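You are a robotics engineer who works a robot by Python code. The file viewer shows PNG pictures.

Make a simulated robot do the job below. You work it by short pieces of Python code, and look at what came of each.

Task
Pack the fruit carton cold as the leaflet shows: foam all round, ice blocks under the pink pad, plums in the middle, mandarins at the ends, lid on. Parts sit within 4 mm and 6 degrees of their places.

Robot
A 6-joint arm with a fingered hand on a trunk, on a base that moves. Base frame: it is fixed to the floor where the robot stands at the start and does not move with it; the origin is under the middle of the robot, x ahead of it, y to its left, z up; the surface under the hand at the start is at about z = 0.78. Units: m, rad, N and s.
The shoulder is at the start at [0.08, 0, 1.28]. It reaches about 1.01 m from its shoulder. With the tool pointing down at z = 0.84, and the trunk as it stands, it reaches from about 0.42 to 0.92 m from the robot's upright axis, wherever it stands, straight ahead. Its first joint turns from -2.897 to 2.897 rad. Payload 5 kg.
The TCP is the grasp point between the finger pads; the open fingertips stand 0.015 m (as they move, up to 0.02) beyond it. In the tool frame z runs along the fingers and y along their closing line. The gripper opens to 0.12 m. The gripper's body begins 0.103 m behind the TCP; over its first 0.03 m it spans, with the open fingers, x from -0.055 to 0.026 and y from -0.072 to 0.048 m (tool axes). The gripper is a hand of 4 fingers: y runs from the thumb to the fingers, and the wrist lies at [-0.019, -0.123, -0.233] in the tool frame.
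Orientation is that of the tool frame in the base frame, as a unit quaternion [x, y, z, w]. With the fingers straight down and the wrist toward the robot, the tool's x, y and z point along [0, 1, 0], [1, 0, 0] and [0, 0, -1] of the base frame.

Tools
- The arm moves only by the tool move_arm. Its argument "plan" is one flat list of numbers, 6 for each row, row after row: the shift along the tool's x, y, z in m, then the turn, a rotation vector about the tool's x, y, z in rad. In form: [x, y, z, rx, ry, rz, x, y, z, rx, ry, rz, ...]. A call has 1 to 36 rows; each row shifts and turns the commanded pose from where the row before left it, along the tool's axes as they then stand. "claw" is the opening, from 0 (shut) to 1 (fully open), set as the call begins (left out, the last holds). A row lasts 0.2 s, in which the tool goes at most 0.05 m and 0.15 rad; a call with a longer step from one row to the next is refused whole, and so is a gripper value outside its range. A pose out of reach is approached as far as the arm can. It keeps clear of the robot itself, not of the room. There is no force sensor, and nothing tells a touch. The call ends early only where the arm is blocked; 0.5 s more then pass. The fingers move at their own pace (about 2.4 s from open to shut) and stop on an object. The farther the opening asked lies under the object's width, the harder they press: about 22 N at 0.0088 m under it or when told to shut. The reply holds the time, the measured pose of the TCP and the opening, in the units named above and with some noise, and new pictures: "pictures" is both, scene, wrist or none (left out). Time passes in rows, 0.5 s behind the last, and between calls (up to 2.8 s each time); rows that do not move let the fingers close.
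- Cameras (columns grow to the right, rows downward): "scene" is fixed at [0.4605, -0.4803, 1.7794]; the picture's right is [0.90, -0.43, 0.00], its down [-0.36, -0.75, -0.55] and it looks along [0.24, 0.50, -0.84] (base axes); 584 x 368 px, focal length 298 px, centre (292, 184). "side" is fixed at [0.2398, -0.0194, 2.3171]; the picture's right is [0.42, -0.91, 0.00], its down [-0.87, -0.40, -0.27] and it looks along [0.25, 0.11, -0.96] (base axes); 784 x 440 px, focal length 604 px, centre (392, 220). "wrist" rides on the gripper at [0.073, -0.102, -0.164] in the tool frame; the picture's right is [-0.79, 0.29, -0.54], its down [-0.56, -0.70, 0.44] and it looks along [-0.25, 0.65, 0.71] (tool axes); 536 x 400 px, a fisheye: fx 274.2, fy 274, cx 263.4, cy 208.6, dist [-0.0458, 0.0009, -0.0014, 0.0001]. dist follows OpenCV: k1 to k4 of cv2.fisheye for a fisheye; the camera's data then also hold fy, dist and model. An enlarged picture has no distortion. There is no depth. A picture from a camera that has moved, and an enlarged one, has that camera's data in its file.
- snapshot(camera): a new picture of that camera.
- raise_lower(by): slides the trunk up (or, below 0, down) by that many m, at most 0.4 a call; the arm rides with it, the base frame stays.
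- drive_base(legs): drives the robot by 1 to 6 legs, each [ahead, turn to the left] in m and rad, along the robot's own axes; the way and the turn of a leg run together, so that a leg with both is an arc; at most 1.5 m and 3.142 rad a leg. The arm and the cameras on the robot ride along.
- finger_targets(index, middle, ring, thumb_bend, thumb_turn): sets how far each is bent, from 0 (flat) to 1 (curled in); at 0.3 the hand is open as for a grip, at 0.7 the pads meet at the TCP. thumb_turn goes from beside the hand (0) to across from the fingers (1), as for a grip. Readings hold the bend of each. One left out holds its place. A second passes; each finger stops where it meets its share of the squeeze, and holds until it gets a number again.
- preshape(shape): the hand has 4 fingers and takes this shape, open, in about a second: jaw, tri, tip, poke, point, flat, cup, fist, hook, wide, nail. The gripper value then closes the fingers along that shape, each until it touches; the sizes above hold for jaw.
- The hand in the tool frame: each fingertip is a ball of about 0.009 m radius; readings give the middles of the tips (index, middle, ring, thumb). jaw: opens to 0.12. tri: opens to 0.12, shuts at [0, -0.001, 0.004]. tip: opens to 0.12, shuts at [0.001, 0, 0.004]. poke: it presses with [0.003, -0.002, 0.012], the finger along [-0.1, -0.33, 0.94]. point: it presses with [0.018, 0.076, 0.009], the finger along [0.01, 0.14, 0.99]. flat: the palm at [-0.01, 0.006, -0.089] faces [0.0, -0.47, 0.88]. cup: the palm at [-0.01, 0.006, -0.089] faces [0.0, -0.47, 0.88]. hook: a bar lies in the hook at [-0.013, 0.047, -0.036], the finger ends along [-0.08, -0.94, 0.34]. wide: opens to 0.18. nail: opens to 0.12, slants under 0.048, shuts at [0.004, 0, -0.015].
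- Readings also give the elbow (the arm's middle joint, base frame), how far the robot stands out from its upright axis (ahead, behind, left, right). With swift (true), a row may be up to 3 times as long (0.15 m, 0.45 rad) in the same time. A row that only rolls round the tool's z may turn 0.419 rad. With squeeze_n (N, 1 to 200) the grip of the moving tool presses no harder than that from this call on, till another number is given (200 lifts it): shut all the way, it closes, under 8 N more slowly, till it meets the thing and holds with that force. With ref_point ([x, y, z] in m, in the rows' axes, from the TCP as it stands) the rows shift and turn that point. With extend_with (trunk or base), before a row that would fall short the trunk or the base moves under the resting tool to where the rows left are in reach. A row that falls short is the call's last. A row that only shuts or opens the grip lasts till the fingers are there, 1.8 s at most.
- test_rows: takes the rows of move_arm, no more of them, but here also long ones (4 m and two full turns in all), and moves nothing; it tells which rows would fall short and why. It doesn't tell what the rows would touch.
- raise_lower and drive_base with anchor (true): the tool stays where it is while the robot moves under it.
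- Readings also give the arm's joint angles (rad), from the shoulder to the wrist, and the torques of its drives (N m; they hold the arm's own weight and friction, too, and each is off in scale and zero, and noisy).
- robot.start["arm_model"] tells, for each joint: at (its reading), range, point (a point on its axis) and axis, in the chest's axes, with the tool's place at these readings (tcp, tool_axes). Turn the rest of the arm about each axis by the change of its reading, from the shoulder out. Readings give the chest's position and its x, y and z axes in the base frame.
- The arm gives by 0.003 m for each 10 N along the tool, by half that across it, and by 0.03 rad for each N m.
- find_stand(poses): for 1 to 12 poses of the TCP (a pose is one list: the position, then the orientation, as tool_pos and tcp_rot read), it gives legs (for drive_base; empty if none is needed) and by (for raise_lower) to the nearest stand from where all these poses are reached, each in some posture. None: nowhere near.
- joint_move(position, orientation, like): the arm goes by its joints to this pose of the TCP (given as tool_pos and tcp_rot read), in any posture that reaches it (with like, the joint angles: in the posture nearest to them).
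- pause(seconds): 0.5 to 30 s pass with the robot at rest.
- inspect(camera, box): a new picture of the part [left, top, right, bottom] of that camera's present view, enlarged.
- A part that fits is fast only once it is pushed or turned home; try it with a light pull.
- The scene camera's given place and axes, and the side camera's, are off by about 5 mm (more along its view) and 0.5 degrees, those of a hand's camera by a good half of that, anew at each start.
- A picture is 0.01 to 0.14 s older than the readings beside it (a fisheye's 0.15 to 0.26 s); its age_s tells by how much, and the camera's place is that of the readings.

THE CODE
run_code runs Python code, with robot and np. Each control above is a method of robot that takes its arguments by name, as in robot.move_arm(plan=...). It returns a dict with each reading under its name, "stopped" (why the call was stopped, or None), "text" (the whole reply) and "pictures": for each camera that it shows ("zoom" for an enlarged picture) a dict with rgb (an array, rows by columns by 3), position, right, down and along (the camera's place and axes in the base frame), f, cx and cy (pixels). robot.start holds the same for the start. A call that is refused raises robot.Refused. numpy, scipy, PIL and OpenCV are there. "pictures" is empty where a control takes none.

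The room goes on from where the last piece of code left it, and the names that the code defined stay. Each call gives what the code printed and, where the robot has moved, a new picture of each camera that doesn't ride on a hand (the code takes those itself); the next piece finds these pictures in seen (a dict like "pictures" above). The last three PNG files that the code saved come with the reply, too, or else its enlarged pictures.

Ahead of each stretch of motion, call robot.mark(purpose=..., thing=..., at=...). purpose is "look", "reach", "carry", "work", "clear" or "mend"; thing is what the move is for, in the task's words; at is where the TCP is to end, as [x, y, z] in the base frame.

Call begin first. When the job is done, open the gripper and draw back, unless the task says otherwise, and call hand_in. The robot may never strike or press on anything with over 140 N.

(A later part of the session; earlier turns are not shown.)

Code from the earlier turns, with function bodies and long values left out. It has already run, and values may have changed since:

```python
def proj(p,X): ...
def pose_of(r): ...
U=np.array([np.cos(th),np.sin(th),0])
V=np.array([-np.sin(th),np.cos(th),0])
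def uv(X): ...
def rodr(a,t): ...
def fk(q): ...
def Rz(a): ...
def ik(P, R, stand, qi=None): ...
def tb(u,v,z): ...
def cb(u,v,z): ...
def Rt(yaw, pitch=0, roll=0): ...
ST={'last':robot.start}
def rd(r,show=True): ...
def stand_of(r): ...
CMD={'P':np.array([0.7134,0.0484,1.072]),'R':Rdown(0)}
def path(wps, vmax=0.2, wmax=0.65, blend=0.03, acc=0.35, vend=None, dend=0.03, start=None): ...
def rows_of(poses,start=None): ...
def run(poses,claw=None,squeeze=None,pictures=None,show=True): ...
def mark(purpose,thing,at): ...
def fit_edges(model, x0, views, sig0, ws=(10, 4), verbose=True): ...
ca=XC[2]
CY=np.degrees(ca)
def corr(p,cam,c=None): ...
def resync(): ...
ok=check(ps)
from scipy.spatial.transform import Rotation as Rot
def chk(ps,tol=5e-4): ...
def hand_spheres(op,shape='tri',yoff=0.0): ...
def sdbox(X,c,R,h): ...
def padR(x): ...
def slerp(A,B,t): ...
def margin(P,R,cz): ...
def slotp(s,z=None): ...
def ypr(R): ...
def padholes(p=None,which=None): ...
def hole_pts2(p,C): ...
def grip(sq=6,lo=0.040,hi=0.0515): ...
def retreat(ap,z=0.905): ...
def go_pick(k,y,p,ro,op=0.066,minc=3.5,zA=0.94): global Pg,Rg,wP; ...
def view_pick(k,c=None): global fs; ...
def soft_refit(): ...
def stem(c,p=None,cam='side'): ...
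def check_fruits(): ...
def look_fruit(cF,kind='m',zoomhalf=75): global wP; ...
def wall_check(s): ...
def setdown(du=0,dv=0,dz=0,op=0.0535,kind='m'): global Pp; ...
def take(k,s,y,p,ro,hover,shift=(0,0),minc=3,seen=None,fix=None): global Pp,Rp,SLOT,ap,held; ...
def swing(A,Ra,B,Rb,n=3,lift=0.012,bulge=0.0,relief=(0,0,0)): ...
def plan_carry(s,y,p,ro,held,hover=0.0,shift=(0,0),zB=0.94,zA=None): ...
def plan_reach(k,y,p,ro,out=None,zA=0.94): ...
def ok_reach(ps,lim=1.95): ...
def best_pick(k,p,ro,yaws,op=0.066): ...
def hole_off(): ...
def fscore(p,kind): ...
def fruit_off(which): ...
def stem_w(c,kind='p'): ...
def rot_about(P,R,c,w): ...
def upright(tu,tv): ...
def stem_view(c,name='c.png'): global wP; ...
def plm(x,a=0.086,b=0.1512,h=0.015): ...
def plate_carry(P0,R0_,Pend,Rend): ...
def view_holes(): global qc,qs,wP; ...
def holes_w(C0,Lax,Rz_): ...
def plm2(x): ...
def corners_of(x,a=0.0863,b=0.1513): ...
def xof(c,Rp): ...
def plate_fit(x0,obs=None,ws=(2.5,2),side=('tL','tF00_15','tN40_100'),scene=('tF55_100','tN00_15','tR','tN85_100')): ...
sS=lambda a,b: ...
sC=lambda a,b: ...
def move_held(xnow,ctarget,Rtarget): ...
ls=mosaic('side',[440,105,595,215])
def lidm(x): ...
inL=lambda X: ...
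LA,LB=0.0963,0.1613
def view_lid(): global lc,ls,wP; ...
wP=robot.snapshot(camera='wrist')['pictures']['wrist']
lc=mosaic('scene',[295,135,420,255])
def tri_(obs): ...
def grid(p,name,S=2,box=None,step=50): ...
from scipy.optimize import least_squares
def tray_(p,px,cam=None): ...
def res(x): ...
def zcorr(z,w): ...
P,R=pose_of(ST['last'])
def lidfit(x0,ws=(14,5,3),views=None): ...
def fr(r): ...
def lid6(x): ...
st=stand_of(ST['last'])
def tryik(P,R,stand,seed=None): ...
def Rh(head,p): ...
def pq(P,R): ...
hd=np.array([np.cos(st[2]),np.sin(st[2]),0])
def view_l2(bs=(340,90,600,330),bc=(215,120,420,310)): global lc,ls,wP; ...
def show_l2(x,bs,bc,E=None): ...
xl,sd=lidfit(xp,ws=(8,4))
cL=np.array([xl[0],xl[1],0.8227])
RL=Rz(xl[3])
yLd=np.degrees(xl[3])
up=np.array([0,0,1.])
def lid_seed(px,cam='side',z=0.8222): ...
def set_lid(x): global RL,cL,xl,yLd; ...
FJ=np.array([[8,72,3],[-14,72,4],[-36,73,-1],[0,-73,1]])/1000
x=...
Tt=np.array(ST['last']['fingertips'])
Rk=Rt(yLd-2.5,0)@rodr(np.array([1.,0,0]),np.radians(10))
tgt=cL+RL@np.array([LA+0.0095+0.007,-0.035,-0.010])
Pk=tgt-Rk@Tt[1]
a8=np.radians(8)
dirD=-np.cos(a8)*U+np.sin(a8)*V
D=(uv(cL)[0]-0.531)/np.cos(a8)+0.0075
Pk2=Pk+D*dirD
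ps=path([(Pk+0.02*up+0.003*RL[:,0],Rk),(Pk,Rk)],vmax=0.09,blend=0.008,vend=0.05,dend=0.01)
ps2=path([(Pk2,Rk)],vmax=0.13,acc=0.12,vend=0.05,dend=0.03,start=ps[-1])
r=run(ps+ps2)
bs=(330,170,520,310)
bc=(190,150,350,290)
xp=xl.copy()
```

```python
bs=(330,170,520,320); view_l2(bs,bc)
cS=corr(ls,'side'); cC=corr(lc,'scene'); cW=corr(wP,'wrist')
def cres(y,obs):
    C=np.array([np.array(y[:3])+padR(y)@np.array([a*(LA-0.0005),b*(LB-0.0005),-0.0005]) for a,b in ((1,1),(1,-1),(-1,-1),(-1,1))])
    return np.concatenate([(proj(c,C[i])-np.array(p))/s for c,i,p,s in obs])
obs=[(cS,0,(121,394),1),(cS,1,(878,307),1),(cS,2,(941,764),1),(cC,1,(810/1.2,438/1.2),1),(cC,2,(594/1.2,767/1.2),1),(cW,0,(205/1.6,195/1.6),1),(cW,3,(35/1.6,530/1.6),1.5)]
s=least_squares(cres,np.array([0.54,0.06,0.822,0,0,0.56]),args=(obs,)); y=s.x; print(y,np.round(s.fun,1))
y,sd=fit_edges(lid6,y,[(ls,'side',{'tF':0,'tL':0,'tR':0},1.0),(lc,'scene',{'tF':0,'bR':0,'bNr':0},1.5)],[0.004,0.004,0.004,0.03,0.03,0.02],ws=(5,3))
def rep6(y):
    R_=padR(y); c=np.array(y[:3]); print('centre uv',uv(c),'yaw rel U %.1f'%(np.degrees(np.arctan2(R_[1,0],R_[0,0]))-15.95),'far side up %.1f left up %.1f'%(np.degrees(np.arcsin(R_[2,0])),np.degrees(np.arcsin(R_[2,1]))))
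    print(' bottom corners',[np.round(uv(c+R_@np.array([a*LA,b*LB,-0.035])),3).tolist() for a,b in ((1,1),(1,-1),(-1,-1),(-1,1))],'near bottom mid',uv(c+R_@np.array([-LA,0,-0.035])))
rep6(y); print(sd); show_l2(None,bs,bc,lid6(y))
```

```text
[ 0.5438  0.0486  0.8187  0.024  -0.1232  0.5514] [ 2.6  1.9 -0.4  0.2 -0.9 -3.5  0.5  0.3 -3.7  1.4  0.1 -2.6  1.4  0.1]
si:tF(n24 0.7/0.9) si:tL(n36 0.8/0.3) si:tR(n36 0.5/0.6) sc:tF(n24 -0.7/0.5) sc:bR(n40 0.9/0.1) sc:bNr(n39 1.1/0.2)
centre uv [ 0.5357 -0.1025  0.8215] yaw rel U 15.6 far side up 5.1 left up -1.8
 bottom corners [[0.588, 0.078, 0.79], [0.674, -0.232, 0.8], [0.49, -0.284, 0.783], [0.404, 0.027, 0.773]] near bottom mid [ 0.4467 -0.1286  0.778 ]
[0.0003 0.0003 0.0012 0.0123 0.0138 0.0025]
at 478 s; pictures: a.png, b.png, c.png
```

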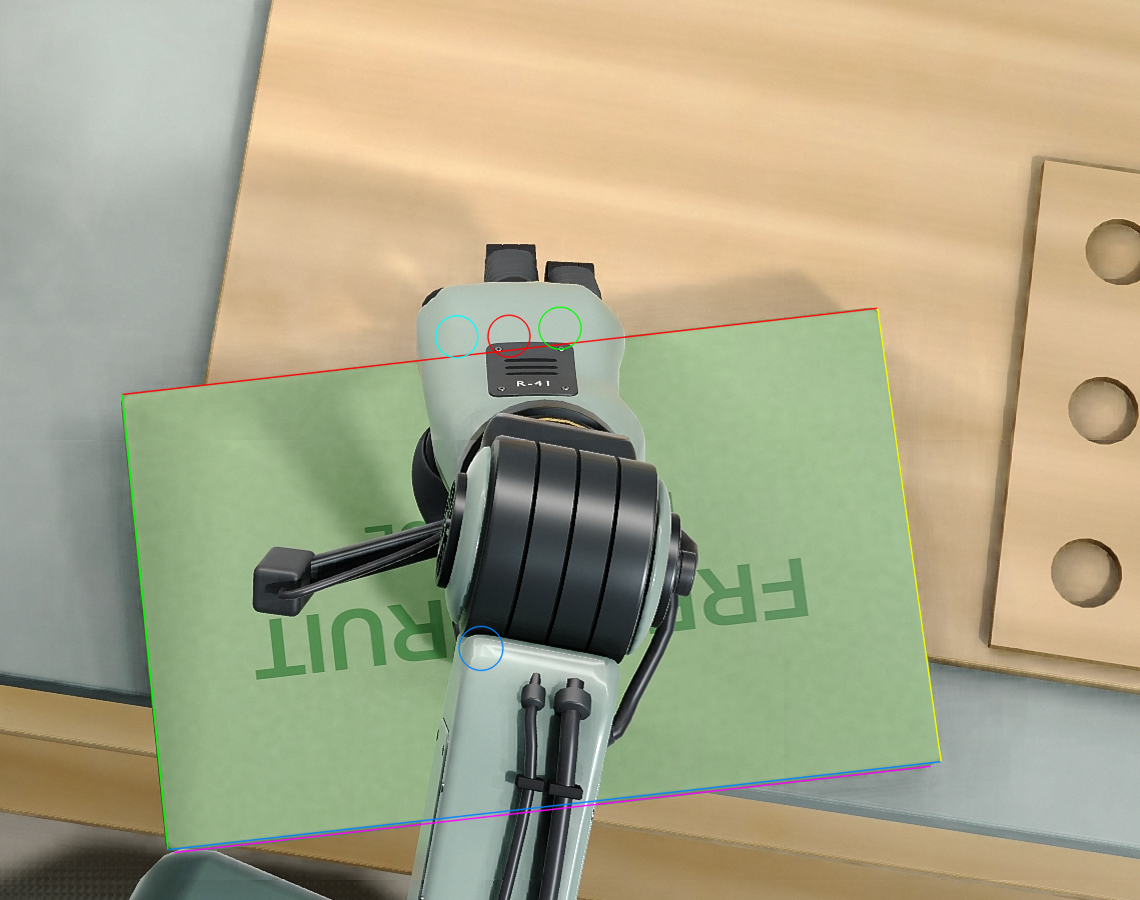

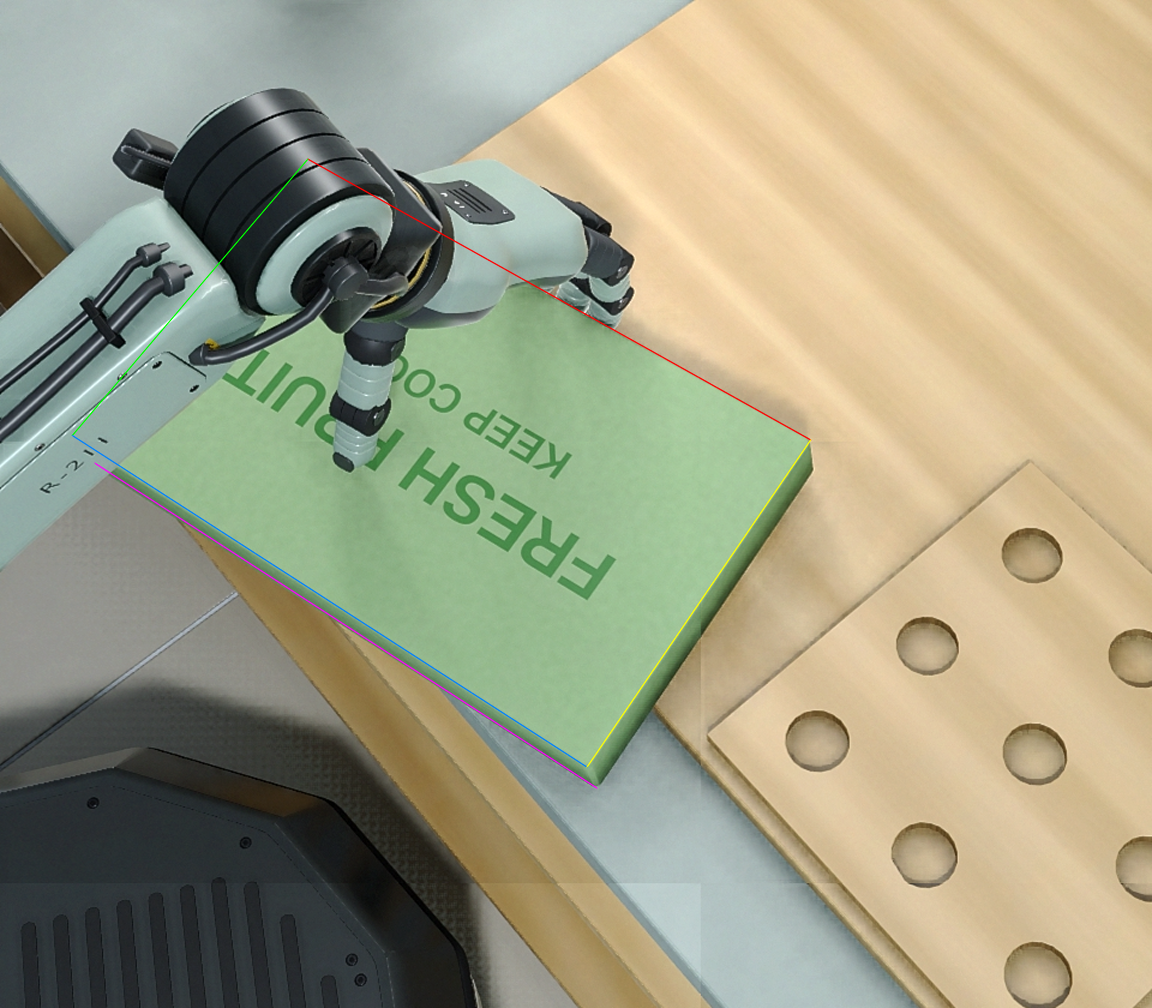

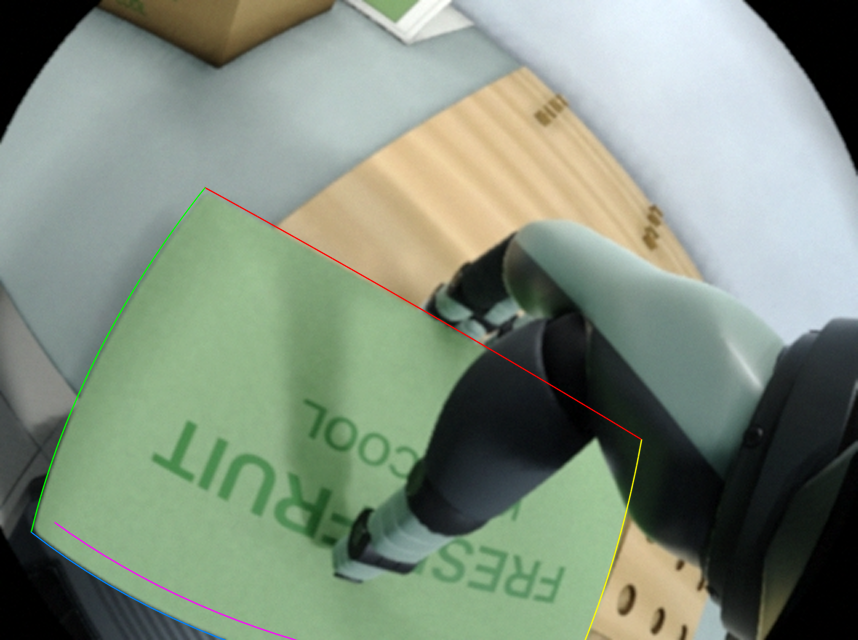

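```python
yl=y.copy(); Rl6=padR(yl)
AH=np.array([[0,1.,0],[0,0,1.],[1.,0,0]]).T   # columns: tool x,y,z in lid axes (u,v,z)
AH=np.column_stack([[0,1.,0],[0,0,1.],[1.,0,0]])
def pinch_pose(c,Rl,alpha=7,out=0.002,dv=0.002):
    Rr=Rl@AH@rodr(np.array([1.,0,0]),np.radians(alpha))
    th=c+Rl@np.array([-LA-out,dv,-0.035-0.0093])
    return th-Rr@np.array([0,-0.0268,0.0035]),Rr
cn=np.array(yl[:3])-0.008*Rl6[:,0]
Pp,Rp=pinch_pose(cn,Rl6); print(uv(Pp),Rp[:,2],Rp[:,1], np.linalg.det(Rp))
for s_ in (0.26,0.30,0.35):
  for cz in (1.22,1.28,1.34):
    S_=(st[0]-s_*np.cos(st[2]),st[1]-s_*np.sin(st[2]),st[2],cz); out=[]
    for nm,P_,R_ in [('pre',Pp-0.05*Rp[:,2],Rp),('pick',Pp,Rp),('place',cb(-0.088,0,0.93),Rh(CY,21)),('press',cb(0,0,0.905),Rh(CY,50))]:
        a=tryik(P_,R_,S_)
        out.append(nm+':'+('--' if a is None else '%s el(%.2f,%.2f)'%(np.round(a[0][[1,3,4,5,6]],1).tolist(),(a[1][:2]-np.array(S_[:2]))@hd[:2],a[1][2])))
    print(s_,cz,' '.join(out))
```

```text
[ 0.4347 -0.1293  0.7947] [ 0.8535  0.5201 -0.0325] [0.0111 0.0443 0.999 ] 1.0
0.26 1.22 pre:[-0.1, 1.4, -0.9, 1.5, 1.1] el(0.07,0.81) pick:[-0.1, 1.4, -0.8, 1.4, 1.0] el(0.08,0.81) place:[0.3, 1.6, 1.5, 0.4, -1.6] el(0.16,0.84) press:[0.6, 1.4, -0.5, -0.7, 0.4] el(0.23,0.91)
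0.26 1.28 pre:[-0.1, 1.2, -0.9, 1.6, 1.0] el(0.09,0.87) pick:[-0.0, 1.1, -0.8, 1.5, 0.9] el(0.12,0.87) place:[0.3, 1.4, 1.1, 0.4, -1.2] el(0.16,0.90) press:[0.6, 1.2, -0.6, -0.6, 0.6] el(0.22,0.96)
0.26 1.34 pre:[0.1, 0.7, -0.9, 1.8, 0.8] el(0.15,0.94) pick:[0.2, 0.6, -0.8, 1.7, 0.7] el(0.18,0.94) place:[0.3, 1.2, 0.8, 0.5, -0.8] el(0.16,0.96) press:[0.6, 1.1, -0.8, -0.4, 0.8] el(0.22,1.02)
0.3 1.22 pre:[-0.0, 1.3, -0.9, 1.4, 1.1] el(0.10,0.81) pick:[0.0, 1.3, -0.8, 1.4, 1.0] el(0.12,0.81) place:[0.3, 1.5, 1.4, 0.3, -1.5] el(0.18,0.85) press:[0.7, 1.2, -0.4, -0.6, 0.4] el(0.25,0.93)
0.3 1.28 pre:[0.0, 1.0, -0.9, 1.6, 0.9] el(0.13,0.87) pick:[0.1, 1.0, -0.8, 1.5, 0.8] el(0.16,0.88) place:[0.3, 1.3, 1.0, 0.4, -1.0] el(0.18,0.91) press:[0.6, 1.1, -0.5, -0.5, 0.5] el(0.25,0.98)
0.3 1.34 pre:[0.2, 0.6, -0.9, 1.8, 0.7] el(0.19,0.95) pick:-- place:[0.4, 1.1, 0.7, 0.5, -0.7] el(0.18,0.97) press:[0.6, 0.9, -0.8, -0.3, 0.8] el(0.25,1.04)
0.35 1.22 pre:[0.1, 1.2, -0.9, 1.4, 1.0] el(0.14,0.82) pick:[0.1, 1.1, -0.8, 1.4, 1.0] el(0.17,0.82) place:[0.4, 1.4, 1.2, 0.2, -1.3] el(0.21,0.87) press:[0.8, 1.1, -0.4, -0.5, 0.4] el(0.28,0.95)
0.35 1.28 pre:[0.2, 0.9, -0.8, 1.6, 0.9] el(0.18,0.89) pick:[0.3, 0.7, -0.8, 1.5, 0.8] el(0.22,0.90) place:[0.4, 1.2, 0.7, 0.3, -0.8] el(0.21,0.93) press:[0.7, 0.9, -0.5, -0.4, 0.5] el(0.28,1.01)
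0.35 1.34 pre:-- pick:-- place:[0.5, 0.9, 0.5, 0.5, -0.5] el(0.21,0.99) press:[0.8, 0.7, -1.0, -0.2, 1.0] el(0.28,1.08)
at 478 s; pictures: none, as the robot has not moved
```

```python
uh=np.array([Rl6[0,0],Rl6[1,0],0]); uh/=np.linalg.norm(uh)
Pa=CMD['P']-0.008*uh
mark('carry','lid',Pa)
psa=path([(Pa,Rk)],vmax=0.025)
psb=path([(Pa+0.010*uh+0.004*up,Rk),(Pa+0.010*uh+0.035*up,Rk),(Pa+0.085*up,Rk)],vmax=0.15,blend=0.006,start=psa[-1])
chk(psa+psb)
r=run(psa+psb)
mark('reach','lid',Pp)
r=rd(robot.preshape(shape='tri')); print(r['bend'],np.round(1000*np.array(r['fingertips']),1).tolist())
```

```text
rows 8 err 0.0000 j6 1.68 elbow bend 2.14 elbow z 1.01
t=479.8 stopped None pos [0.5641 0.0794 0.9138] yaw 25.44 z [-0.1569 -0.073  -0.9849] w 0.1223
   off cmd mm [ 1.6  0.7 -0.4] deg [0.09 0.   0.04]
t=480.7 stopped None pos [0.5643 0.0794 0.9136] yaw 25.43 z [-0.1579 -0.0746 -0.9846] w 0.1202
[0.3, 0.3, 0.94, 0.3, 0.97] [[10.9, 68.8, 4.1], [-10.7, 68.9, 5.0], [-33.4, -7.4, -63.2], [-0.2, -69.8, 1.7]]
at 481 s; pictures: scene, side
```

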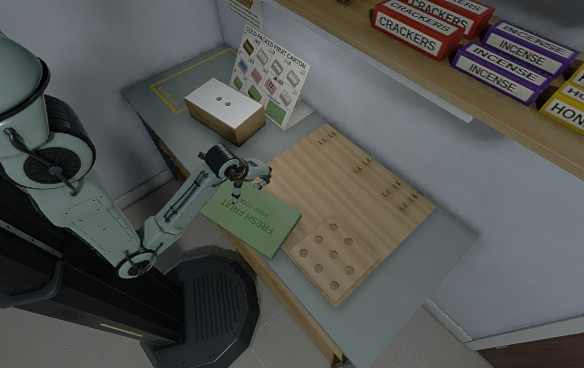

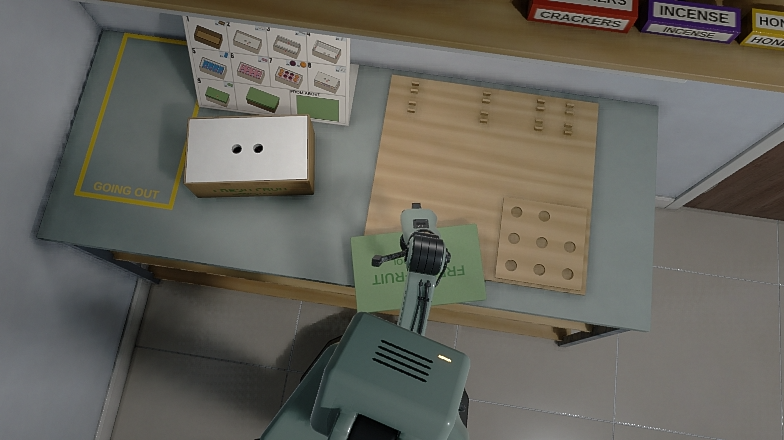

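```python
mark('reach','lid',Pp)
r=rd(robot.drive_base(legs=[[-0.28,0.0]])); print(r['text'])
CMD['P'],CMD['R']=pose_of(r); resync(); st=stand_of(ST['last']); print(st,uv(np.array([st[0],st[1],0])))
bs=(330,190,520,330); bc=(185,160,330,280); view_l2(bs,bc)
yn=yl.copy(); yn[:3]=cn
y,sd=fit_edges(lid6,yn,[(ls,'side',{'tF':0,'tL':0,'tR':0,'tN':0},1.0),(lc,'scene',{'tF':0,'tL':0,'bR':0,'bN':0},1.5)],[0.004,0.004,0.004,0.03,0.03,0.02],ws=(12,5,3))
rep6(y); print(sd); show_l2(None,bs,bc,lid6(y))
```

```text
t=482.9 stopped None pos [0.2924 0.1366 0.9133] yaw 25.59 z [-0.1551 -0.0742 -0.9851] w 0.1201
clock: 482.9
tool_pos: [0.2924, 0.1366, 0.9133]
tcp_rot: [0.531, 0.843, -0.073, -0.046]
gripper_width: 0.1201
shape: tri
bend: [0.3, 0.3, 0.95, 0.3, 0.97]
fingertips: [[0.0107, 0.0679, 0.0038], [-0.0107, 0.0689, 0.005], [-0.0326, -0.0078, -0.0656], [-0.0002, -0.0698, 0.0017]]
joint angles: [-0.435, -0.209, 0.0, 2.342, 0.098, -1.669, -0.18]
joint torques: [0.46, 4.1, -1.46, 8.4, 0.62, 0.66, 0.08]
elbow: [-0.0704, 0.0135, 1.0168]
trunk travel left (down, up): [-0.702, 0.138]
robot x, y, heading: [-0.106, 0.0413, -0.194]
stands out: [0.463, 0.296, 0.338, 0.338]
chest position: [-0.1017, 0.0392, 1.4223]
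chest axes: [[0.9802, -0.1982, -0.0014], [0.1982, 0.9802, 0.0], [0.0014, -0.0003, 1.0]]
24 true - mine mm [-0.4 -0.8 -0.2] deg [0.01 0.1  0.03]
(-0.1017, 0.0392, np.float64(-0.19951353597378899), 1.4223) [-0.087   0.0656  0.    ]
si:tF(n38 1.8/0.3) si:tL(n39 0.8/0.3) si:tR(n35 0.2/0.5) si:tN(n38 1.3/0.3) sc:tF(n40 -0.6/0.2) sc:tL(n38 -0.7/1.3) sc:bR(n40 1.5/0.5) sc:bN(n39 0.3/0.2)
centre uv [ 0.5296 -0.1034  0.8208] yaw rel U 15.3 far side up 6.8 left up -2.6
 bottom corners [[0.585, 0.077, 0.79], [0.668, -0.234, 0.805], [0.483, -0.285, 0.782], [0.4, 0.027, 0.767]] near bottom mid [ 0.4418 -0.129   0.7748]
[0.0002 0.0002 0.0006 0.0068 0.0073 0.0015]
at 483 s; pictures: scene, side, a.png, b.png, c.png
```

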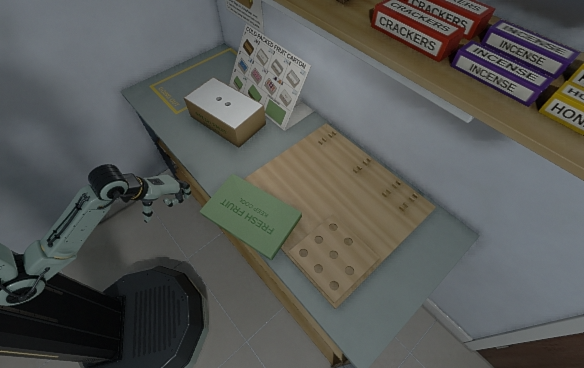

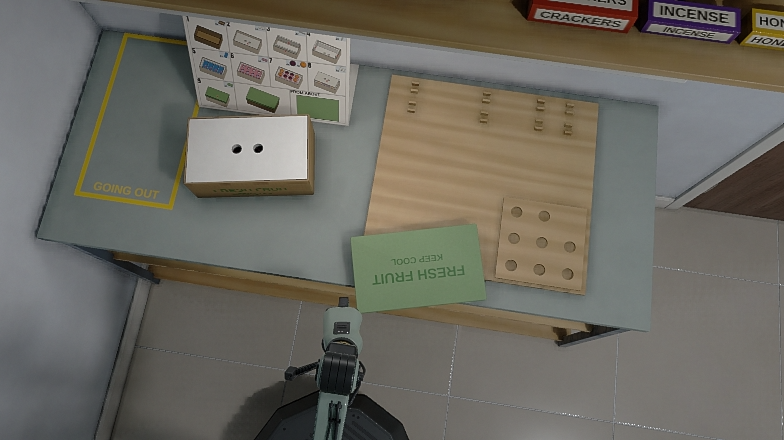

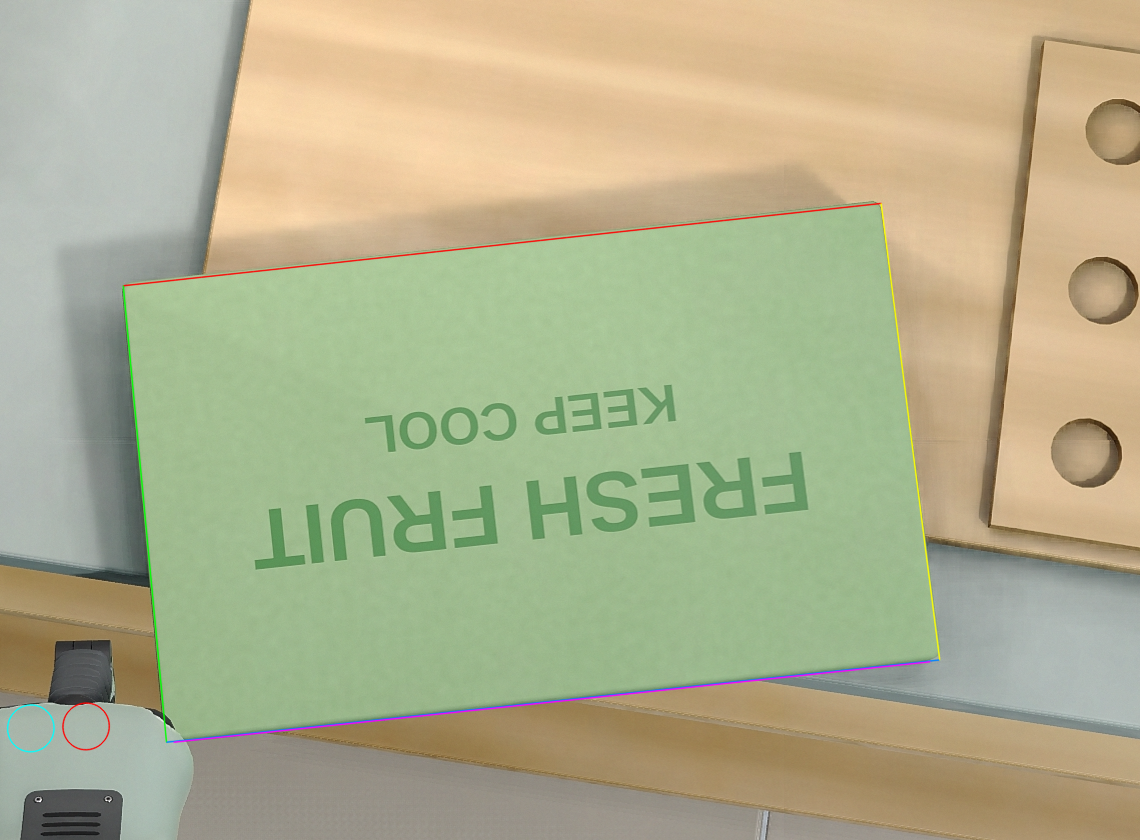

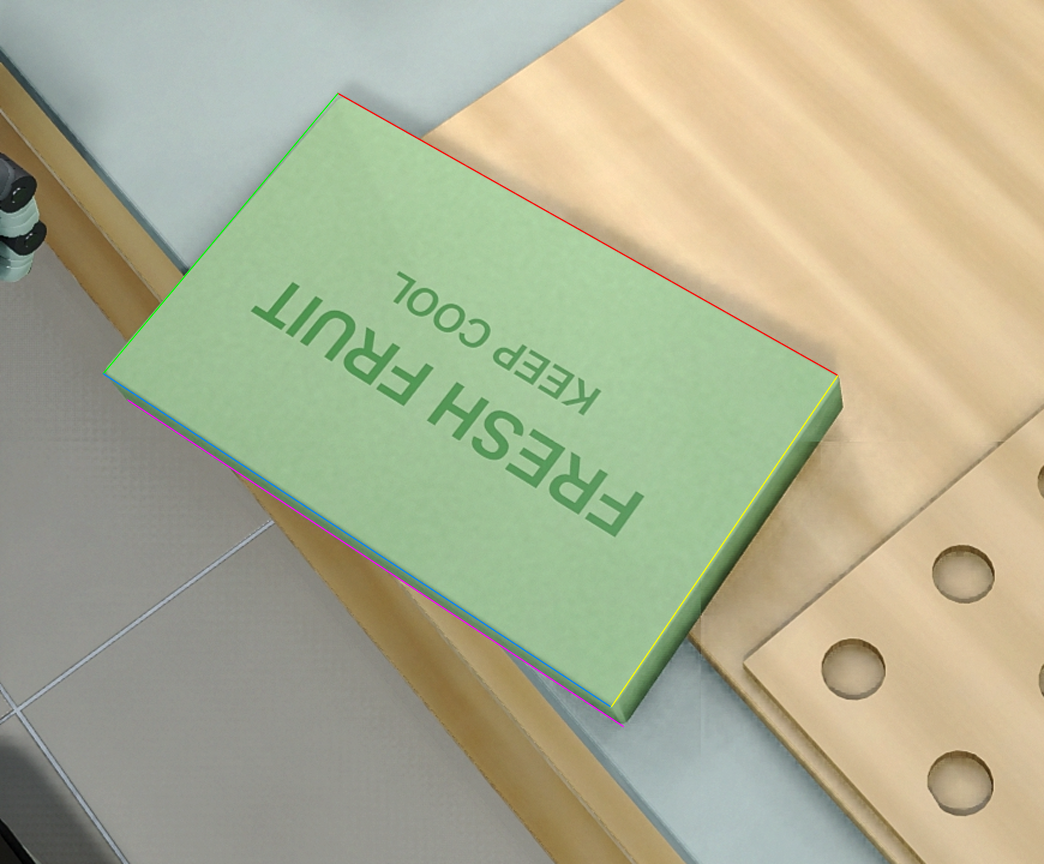

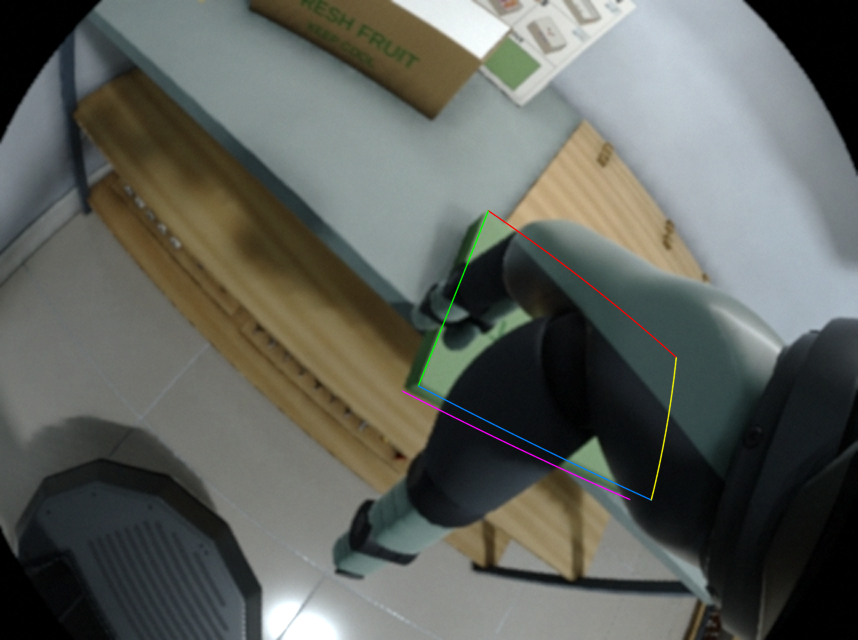

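```python
yl=y.copy(); Rl6=padR(yl); cl6=np.array(yl[:3])+np.array([0,0,0.0004])
Pp,Rp=pinch_pose(cl6,Rl6)
DZ=0.14
Ppre=Pp-0.05*Rl6[:,0]
qT,e,el,wr=ik(Ppre+DZ*up,Rp,st,np.array([0.4,0,0,1.1,-0.9,1.6,0.9])); print(np.round(qT,2),e,uv(Ppre),uv(el),uv(wr))
OBX={'lid':(cl6-0.0175*Rl6[:,2],Rl6,np.array([LA,LB,0.0175])),'table':(tb(0.785,0.1,0.765),np.column_stack([U,V,up]),np.array([0.317,0.8,0.014])),
     'shelf':(tb(0.79,0.1,0.3),np.column_stack([U,V,up]),np.array([0.317,0.8,0.3])),'carton':(cb(0,0,0.835),Rz(ca),np.array([0.0905,0.15525,0.056]))}
def clr(poses,op,obs=None,extra=None,top=5):
    S=hand_spheres(op,'tri'); S.update(extra or {}); nm=list(S); A=np.array([S[n] for n in nm],float); best={}
    for i,(P_,R_) in enumerate(poses):
        X=P_+A[:,:3]@R_.T
        for on,(c,R2,h) in OBX.items():
            if obs and on not in obs: continue
            d=sdbox(X,c,R2,h)*1000-A[:,3]
            for j in range(len(nm)):
                k=(nm[j],on)
                if k not in best or d[j]<best[k][0]: best[k]=(round(float(d[j]),1),i)
    print(sorted(best.items(),key=lambda kv:kv[1][0])[:top])
qn=np.array(ST['last']['joint angles']); Rb=Rz(st[2]); o=np.array([st[0],st[1],st[3]])
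sim=[]
for t in np.linspace(0,1,21):
    p,r_,pts,axs=fk(qn+(qT-qn)*t); sim.append((o+Rb@p,Rb@r_))
print([np.round(uv(p),2).tolist() for p,_ in sim[::2]])
clr(sim,0.12); clr([(Ppre+DZ*up*t,Rp) for t in np.linspace(1,0,15)],0.12); clr([(Pp,Rp)],0.06)
```

```text
[ 0.46  0.01  0.    1.01 -0.86  1.66  0.88] 1.524869886428006e-07 [ 0.389  -0.1405  0.7865] [ 0.0104 -0.0072  1.0159] [ 0.1698 -0.2249  0.8056]
[[0.32, 0.05, 0.91], [0.4, -0.01, 0.9], [0.46, -0.08, 0.9], [0.49, -0.15, 0.91], [0.51, -0.2, 0.92], [0.52, -0.24, 0.93], [0.52, -0.25, 0.95], [0.5, -0.24, 0.95], [0.48, -0.22, 0.95], [0.44, -0.18, 0.94], [0.39, -0.14, 0.93]]
[(('tnail', 'lid'), (43.6, 8)), (('ttip', 'lid'), (47.6, 8)), (('tIP', 'lid'), (59.8, 17)), (('mnail', 'lid'), (69.3, 2)), (('inail', 'lid'), (73.0, 2))]
[(('tnail', 'lid'), (36.6, 4)), (('ttip', 'lid'), (37.7, 5)), (('mnail', 'lid'), (54.6, 14)), (('itip', 'lid'), (54.8, 14)), (('mtip', 'lid'), (54.8, 14))]
[(('itip', 'lid'), (11.8, 0)), (('mtip', 'lid'), (11.8, 0)), (('ttip', 'lid'), (12.7, 0)), (('tnail', 'table'), (13.6, 0)), (('mnail', 'lid'), (15.5, 0))]
at 483 s; pictures: none, as the robot has not moved
```

```python
mark('reach','lid',Pp)
r=rd(robot.joint_move(position=[float(x) for x in Ppre+DZ*up],orientation=[float(x) for x in Rot.from_matrix(Rp).as_quat()],like=[float(x) for x in qT]))
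print(r['joint angles'],r['chest position'],uv(pose_of(r)[0]))
P,R=pose_of(r)
ok=r['stopped'] is None and np.linalg.norm(P-(Ppre+DZ*up))<0.008 and r['joint angles'][5]>1
if ok:
    r=rd(robot.raise_lower(by=-float(P[2]-Ppre[2]))); print(r['joint angles'],r['chest position'],uv(pose_of(r)[0]))
CMD['P'],CMD['R']=pose_of(r); resync(); st=stand_of(ST['last'])
bs=(335,205,505,350); bc=(150,165,315,290); view_l2(bs,bc); show_l2(None,bs,bc,lid6(yl))
```

```text
Traceback (most recent call last):
  File "code285", line 3, in <module>
    r=rd(robot.joint_move(position=[float(x) for x in Ppre+DZ*up],orientation=[float(x) for x in Rot.from_matrix(Rp).as_quat()],like=[float(x) for x in qT]))
         ~~~~~~~~~~~~~~~~^^^^^^^^^^^^^^^^^^^^^^^^^^^^^^^^^^^^^^^^^^^^^^^^^^^^^^^^^^^^^^^^^^^^^^^^^^^^^^^^^^^^^^^^^^^^^^^^^^^^^^^^^^^^^^^^^^^^^^^^^^^^^^^^^^^
Refused: it found no way there; nothing moved
at 483 s; pictures: scene, side
```

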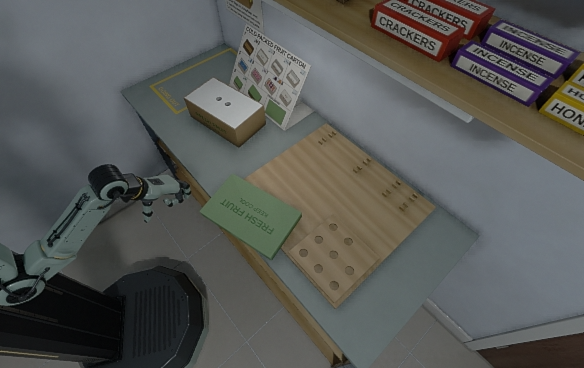

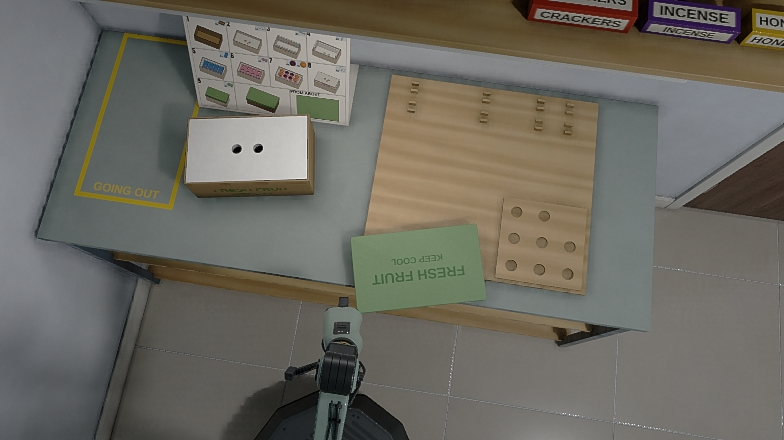

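```python
def jpath(qa,qb,n=21):
    out=[]
    for t in np.linspace(0,1,n):
        p,r_,pts,axs=fk(qa+(qb-qa)*t); out.append((o+Rb@p,Rb@r_))
    return out
def dev(sim):
    X=np.array([p for p,_ in sim]); A,B=X[0],X[-1]; d=B-A; t=np.clip((X-A)@d/(d@d),0,1); return np.linalg.norm(X-A-np.outer(t,d),axis=1).max(),min(A[2],B[2])-X[:,2].min()
print('full',dev(sim))
hP=np.degrees(np.arctan2(Rp[1,2],Rp[0,2]))
for uu,vv,zz,hh,pp in [(0.389,-0.14,0.927,hP,0),(0.389,-0.14,0.96,hP,10),(0.40,-0.14,0.96,hP,20),(0.40,-0.14,0.96,hP-20,15),(0.39,-0.14,0.94,hP-30,10),(0.39,-0.14,0.94,hP-40,10),(0.39,-0.14,0.94,hP-40,20),(0.40,-0.14,0.93,hP-30,25),(0.40,-0.14,0.93,hP-15,25),(0.40,-0.14,0.93,hP,30)]:
    q_,e,el,wr=ik(tb(uu,vv,zz),Rh(hh,pp),st,qT); s_=jpath(qn,q_); print((uu,vv,zz,round(hh),pp),np.round(q_,2),np.round(dev(s_),3),end=' '); clr(s_,0.12,top=1)
```

```text
full (np.float64(0.1709176106370028), np.float64(0.016648698090956704))
(0.389, -0.14, 0.927, 31, 0) [ 0.45  0.    0.    1.01 -0.84  1.63  0.91] [0.168 0.017] [(('tnail', 'lid'), (41.6, 8))]
(0.389, -0.14, 0.96, 31, 10) [ 0.51 -0.12  0.    1.4  -1.02  1.43  1.16] [0.16  0.005] [(('mnail', 'lid'), (77.0, 1))]
(0.4, -0.14, 0.96, 31, 20) [ 0.51 -0.15  0.    1.57 -1.22  1.31  1.32] [0.164 0.002] [(('mnail', 'lid'), (79.4, 1))]
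(0.4, -0.14, 0.96, 11, 15) [ 0.33 -0.32  0.    1.64 -0.85  0.95  0.9 ] [0.096 0.009] [(('mnail', 'lid'), (75.5, 2))]
(0.39, -0.14, 0.94, 1, 10) [ 0.18 -0.34  0.    1.52 -0.44  0.94  0.45] [0.086 0.024] [(('tnail', 'lid'), (37.3, 11))]
(0.39, -0.14, 0.94, -9, 10) [-0.04 -0.36  0.    1.53 -0.    0.87  0.  ] [0.112 0.03 ] [(('tnail', 'lid'), (22.5, 12))]
(0.39, -0.14, 0.94, -9, 20) [-0.04 -0.44  0.    1.72 -0.    0.58  0.  ] [0.091 0.026] [(('tnail', 'lid'), (38.2, 13))]
(0.4, -0.14, 0.93, 1, 25) [ 0.17 -0.4   0.    1.74 -0.73  0.58  0.73] [0.056 0.017] [(('mnail', 'lid'), (71.3, 3))]
(0.4, -0.14, 0.93, 16, 25) [ 0.41 -0.3   0.    1.67 -1.17  0.97  1.17] [0.129 0.006] [(('tnail', 'lid'), (73.8, 20))]
(0.4, -0.14, 0.93, 31, 30) [ 0.51 -0.17  0.    1.63 -1.41  1.27  1.42] [0.187 0.001] [(('mnail', 'lid'), (80.1, 1))]
at 483 s; pictures: none, as the robot has not moved
```

```python
def tr(wps,show_=True):
    try: t=robot.test_rows(plan=rows_of(wps)); tx=t['text'].split('\nfingertips')[0]
    except Exception as e: tx='refused '+str(e)
    return tx
dz=DZ*up
print('direct',tr([(Ppre+dz,Rp)]))
print('in plane',tr([(tb(0.36,-0.125,0.95),Rh(-9,95)),(tb(0.39,-0.14,0.95),Rh(-9,15)),(Ppre+dz,Rp),(Pp+dz,Rp)]))
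print('plus carry',tr([(tb(0.36,-0.125,0.95),Rh(-9,95)),(tb(0.39,-0.14,0.95),Rh(-9,15)),(Ppre+dz,Rp),(Pp+dz,Rp),(Pp+dz+0.15*up,Rp),(cb(-0.088,0,0.95)+dz,Rh(CY,21))]))
print(robot.find_stand(poses=[pq(Ppre+dz,Rp)])['text'])
print(robot.find_stand(poses=[pq(Ppre,Rp),pq(Pp,Rp),pq(cb(-0.088,0,0.93),Rh(CY,21))])['text'])
```

```text
direct would fall short: row 1 (row 1: the arm would meet the robot's body; short by 0.19 m and 1.623 rad; another posture of the arm reaches the last pose; with extend_with the robot looks for a place from which the rows are in reach)
in plane would fall short: row 2, 3, 4 (row 2: the arm would meet the robot's body; short by 0.025 m and 1.047 rad; another posture of the arm reaches the last pose; with extend_with the robot looks for a place from which the rows are in reach)
plus carry would fall short: row 2, 3, 4, 5, 6 (row 2: the arm would meet the robot's body; short by 0.025 m and 1.047 rad; another posture of the arm reaches the last pose; with extend_with the robot looks for a place from which the rows are in reach)
legs: []
by: -0.1
legs: []
by: -0.3
at 483 s; pictures: scene, side
```

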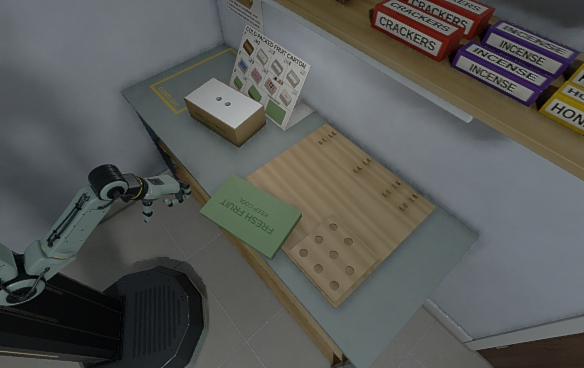

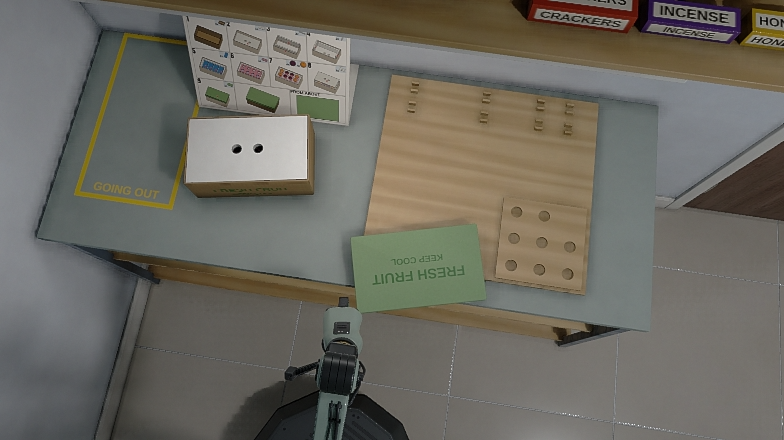

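```python
cands=[(Ppre+0.17*up,Rp),(tb(0.395,-0.14,0.96),Rh(hP-8,5)),(tb(0.40,-0.14,0.955),Rh(hP-15,5)),(tb(0.42,-0.14,0.96),Rh(hP-20,8)),(tb(0.45,-0.14,0.97),Rh(hP-25,10)),(tb(0.48,-0.12,0.98),Rh(hP-30,15))]
done=None
for P_,R_ in cands:
    q_,e,el,wr=ik(P_,R_,st,qT); s_=jpath(qn,q_); print(np.round(uv(P_),3),np.round(q_,2),np.round(dev(s_),3),end=' '); clr(s_,0.12,top=1)
    try:
        r=rd(robot.joint_move(position=[float(x) for x in P_],orientation=[float(x) for x in Rot.from_matrix(R_).as_quat()],like=[float(x) for x in q_])); done=(P_,R_); break
    except robot.Refused as e_: print('   refused:',e_)
if done: 
    print(r['joint angles'],r['chest position'],uv(pose_of(r)[0]))
    CMD['P'],CMD['R']=pose_of(r); resync(); st=stand_of(ST['last'])
```

```text
[ 0.389 -0.141  0.957] [ 0.46 -0.04  0.    1.17 -0.86  1.58  0.97] [0.163 0.01 ] [(('tnail', 'lid'), (61.7, 7))]
   refused: it found no way there; nothing moved
[ 0.395 -0.14   0.96 ] [ 0.42 -0.16  0.    1.37 -0.84  1.34  0.96] [0.135 0.009] [(('tnail', 'lid'), (65.5, 7))]
   refused: it found no way there; nothing moved
[ 0.4   -0.14   0.955] [ 0.35 -0.21  0.    1.39 -0.72  1.23  0.81] [0.114 0.013] [(('tnail', 'lid'), (55.5, 8))]
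   refused: it found no way there; nothing moved
[ 0.42 -0.14  0.96] [ 0.25 -0.24  0.    1.48 -0.65  1.04  0.71] [0.087 0.014] [(('tnail', 'lid'), (54.1, 9))]
   refused: it found no way there; nothing moved
[ 0.45 -0.14  0.97] [ 0.11 -0.24  0.    1.54 -0.5   0.84  0.55] [0.068 0.014] [(('tnail', 'lid'), (51.5, 10))]
   refused: it found no way there; nothing moved
[ 0.48 -0.12  0.98] [-0.08 -0.25  0.    1.65 -0.22  0.57  0.24] [0.068 0.013] [(('tnail', 'lid'), (52.4, 11))]
   refused: it found no way there; nothing moved
at 483 s; pictures: scene, side
```

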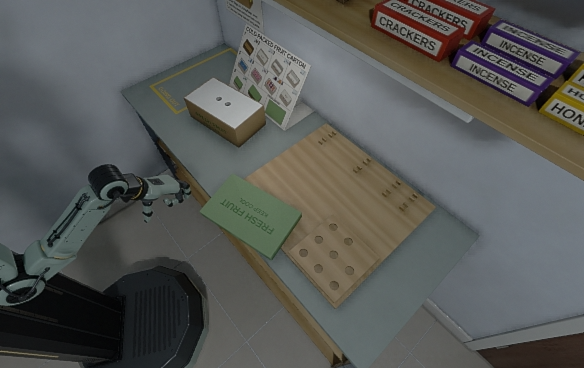

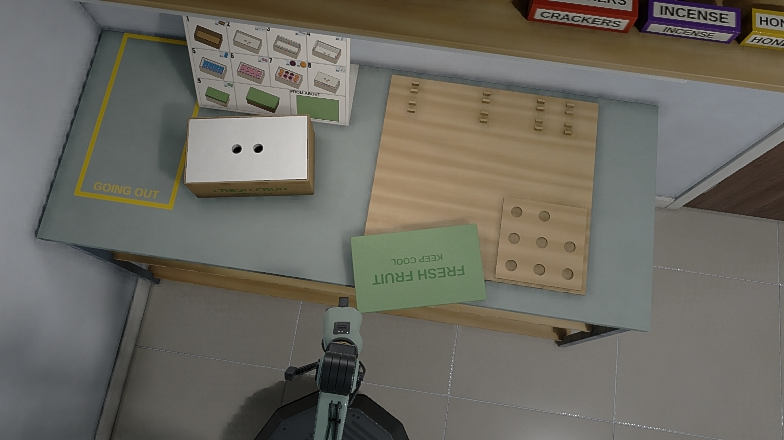

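```python
from scipy.interpolate import PchipInterpolator
def qpath(qs,ts,wmax=0.135,vmax=0.045):
    f=PchipInterpolator(ts,np.array(qs)); tt=np.linspace(0,1,801); Q=f(tt); PR=[]
    for q_ in Q:
        p,r_,_,_=fk(q_); PR.append((o+Rb@p,Rb@r_))
    dl=np.array([max(np.linalg.norm(PR[i+1][0]-PR[i][0])/vmax,Rot.from_matrix(PR[i][1].T@PR[i+1][1]).magnitude()/wmax,np.abs(Q[i+1]-Q[i]).max()/0.2) for i in range(800)])
    l=np.concatenate([[0],np.cumsum(dl)]); lm=(l[1:]+l[:-1])/2; v=np.minimum(1,np.minimum(np.sqrt(lm/1.0),np.sqrt((l[-1]-lm)/1.0)))
    t=np.concatenate([[0],np.cumsum(dl/v)]); N=int(np.ceil(t[-1])); idx=np.rint(np.interp(np.linspace(0,t[-1],N+1)[1:],t,np.arange(801))).astype(int)
    return [PR[i] for i in idx],Q[idx],PR[0]
qT,e,el,wr=ik(Ppre+dz,Rp,st,qT)
qm1=np.array([-0.12,-0.13,0,1.92,0.0,-0.45,0.0]); qm2=np.array([0.02,-0.10,0,1.60,0.0,0.40,0.0])
ps,Qs,PR0=qpath([qn,qm1,qm2,qT],[0,0.36,0.60,1])
print(len(ps),'model offset',np.round(1000*(PR0[0]-CMD['P']),1),np.degrees(Rot.from_matrix(PR0[1]@CMD['R'].T).as_rotvec()))
for (P_,R_),q_ in zip(ps,Qs): print(np.round(uv(P_),3),np.round(q_[[0,1,3,4,5,6]],2))
clr(ps,0.12)
print(tr(ps))
print(tr(ps+[(Pp+dz,Rp),(Pp+dz+0.15*up,Rp),(cb(-0.088,0,0.95)+dz,Rh(CY,21))]))
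```

```text
23 model offset [3.4 1.5 0.8] [ 0.0562 -0.0723  0.0771]
[0.332 0.046 0.913] [-0.42 -0.21  2.33  0.09 -1.63 -0.17]
[0.36  0.03  0.912] [-0.39 -0.2   2.29  0.08 -1.52 -0.15]
[0.392 0.007 0.912] [-0.35 -0.19  2.25  0.06 -1.39 -0.11]
[ 0.423 -0.018  0.914] [-0.31 -0.18  2.2   0.05 -1.24 -0.09]
[ 0.452 -0.046  0.918] [-0.27 -0.17  2.15  0.03 -1.09 -0.06]
[ 0.477 -0.074  0.924] [-0.23 -0.16  2.09  0.02 -0.93 -0.03]
[ 0.498 -0.104  0.932] [-0.19 -0.15  2.03  0.01 -0.76 -0.01]
[ 0.515 -0.132  0.941] [-0.15 -0.14  1.97  0.   -0.59 -0.  ]
[ 0.526 -0.158  0.952] [-0.11 -0.13  1.9   0.   -0.41  0.  ]
[ 0.533 -0.181  0.963] [-0.08 -0.12  1.84  0.   -0.22  0.  ]
[ 0.534 -0.199  0.974] [-0.05 -0.12  1.77  0.   -0.03  0.  ]
[ 0.53  -0.216  0.984] [-0.02 -0.11  1.69  0.    0.17  0.  ]
[ 0.518 -0.234  0.993] [ 0.01 -0.1   1.62  0.    0.36  0.  ]
[ 0.501 -0.252  1.001] [ 0.06 -0.09  1.53 -0.02  0.55  0.02]
[ 0.481 -0.261  1.008] [ 0.11 -0.08  1.45 -0.08  0.75  0.08]
[ 0.463 -0.258  1.01 ] [ 0.17 -0.06  1.36 -0.18  0.94  0.19]
[ 0.449 -0.242  1.005] [ 0.23 -0.05  1.28 -0.31  1.12  0.32]
[ 0.438 -0.222  0.994] [ 0.28 -0.03  1.21 -0.43  1.26  0.44]
[ 0.427 -0.2    0.979] [ 0.33 -0.02  1.15 -0.55  1.38  0.56]
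[ 0.416 -0.179  0.962] [ 0.38 -0.01  1.1  -0.66  1.48  0.67]
[ 0.404 -0.16   0.945] [ 0.42  0.    1.05 -0.76  1.57  0.78]
[ 0.394 -0.146  0.932] [ 0.45  0.01  1.02 -0.83  1.63  0.85]
[ 0.389 -0.141  0.927] [ 0.46  0.01  1.01 -0.86  1.66  0.88]
[(('tnail', 'lid'), (53.2, 22)), (('ttip', 'lid'), (57.6, 22)), (('tIP', 'lid'), (76.0, 22)), (('mnail', 'lid'), (78.9, 1)), (('inail', 'lid'), (83.4, 1))]
every row is in reach
every row is in reach
at 483 s; pictures: scene, side
```

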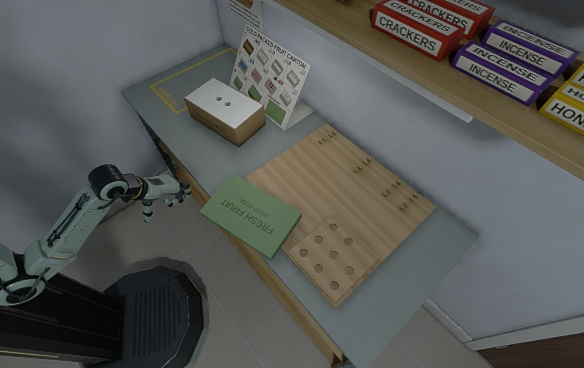

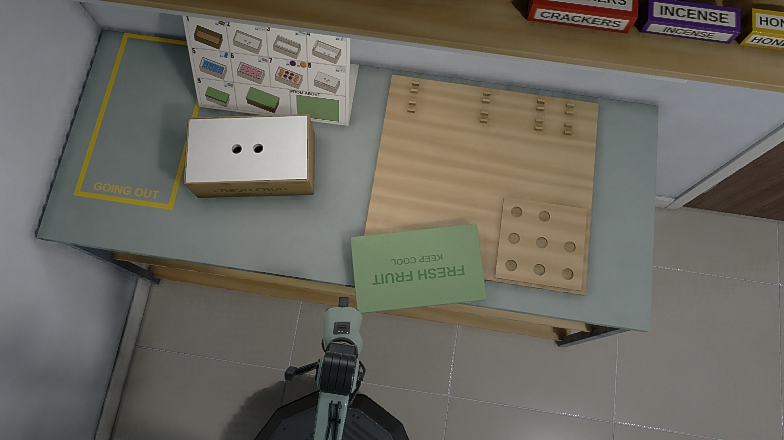

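```python
qm1=np.array([-0.27,-0.11,0,1.84,0.0,-0.40,0.0]); qm2=np.array([-0.17,-0.07,0,1.47,0.0,0.40,0.0])
ps,Qs,PR0=qpath([qn,qm1,qm2,qT],[0,0.36,0.58,1])
offp=CMD['P']-PR0[0]; ps=[(P_+offp*(1-(i+1)/len(ps)),R_) for i,(P_,R_) in enumerate(ps)]
print([np.round(uv(P_),2).tolist() for P_,_ in ps]); clr(ps,0.12,top=2); clr(ps,0.06,top=2)
t1=tr(ps+[(Pp+dz,Rp),(Pp+dz+0.15*up,Rp),(cb(-0.088,0,0.95)+dz,Rh(CY,21))]); print(t1)
if t1.startswith('every row'):
    mark('reach','lid',Pp)
    r=run(ps,claw=0.52,squeeze=20); print(r['joint angles'],r['chest position'])
```

```text
[[0.33, 0.05, 0.91], [0.36, 0.04, 0.91], [0.4, 0.02, 0.91], [0.44, 0.01, 0.91], [0.47, -0.01, 0.91], [0.5, -0.03, 0.92], [0.53, -0.05, 0.92], [0.55, -0.07, 0.93], [0.56, -0.09, 0.93], [0.57, -0.1, 0.93], [0.57, -0.11, 0.93], [0.56, -0.13, 0.93], [0.55, -0.15, 0.94], [0.53, -0.17, 0.96], [0.51, -0.18, 0.97], [0.48, -0.18, 0.97], [0.46, -0.17, 0.97], [0.43, -0.16, 0.96], [0.41, -0.15, 0.94], [0.4, -0.14, 0.93], [0.39, -0.14, 0.93]]
[(('tnail', 'lid'), (32.4, 10)), (('ttip', 'lid'), (36.8, 10))]
[(('tnail', 'lid'), (55.6, 10)), (('cam', 'lid'), (59.1, 14))]
every row is in reach
t=487.4 stopped None pos [ 0.4121 -0.0275  0.9263] yaw 119.99 z [ 0.8595  0.5112 -0.0006] w 0.0623
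   off cmd mm [-0.5  0.7 -0.2] deg [-0.   -0.23 -0.15]
[0.452, 0.019, 0.0, 1.0, -0.855, 1.655, 0.874] [-0.1042, 0.0378, 1.4227]
at 487 s; pictures: scene, side
```

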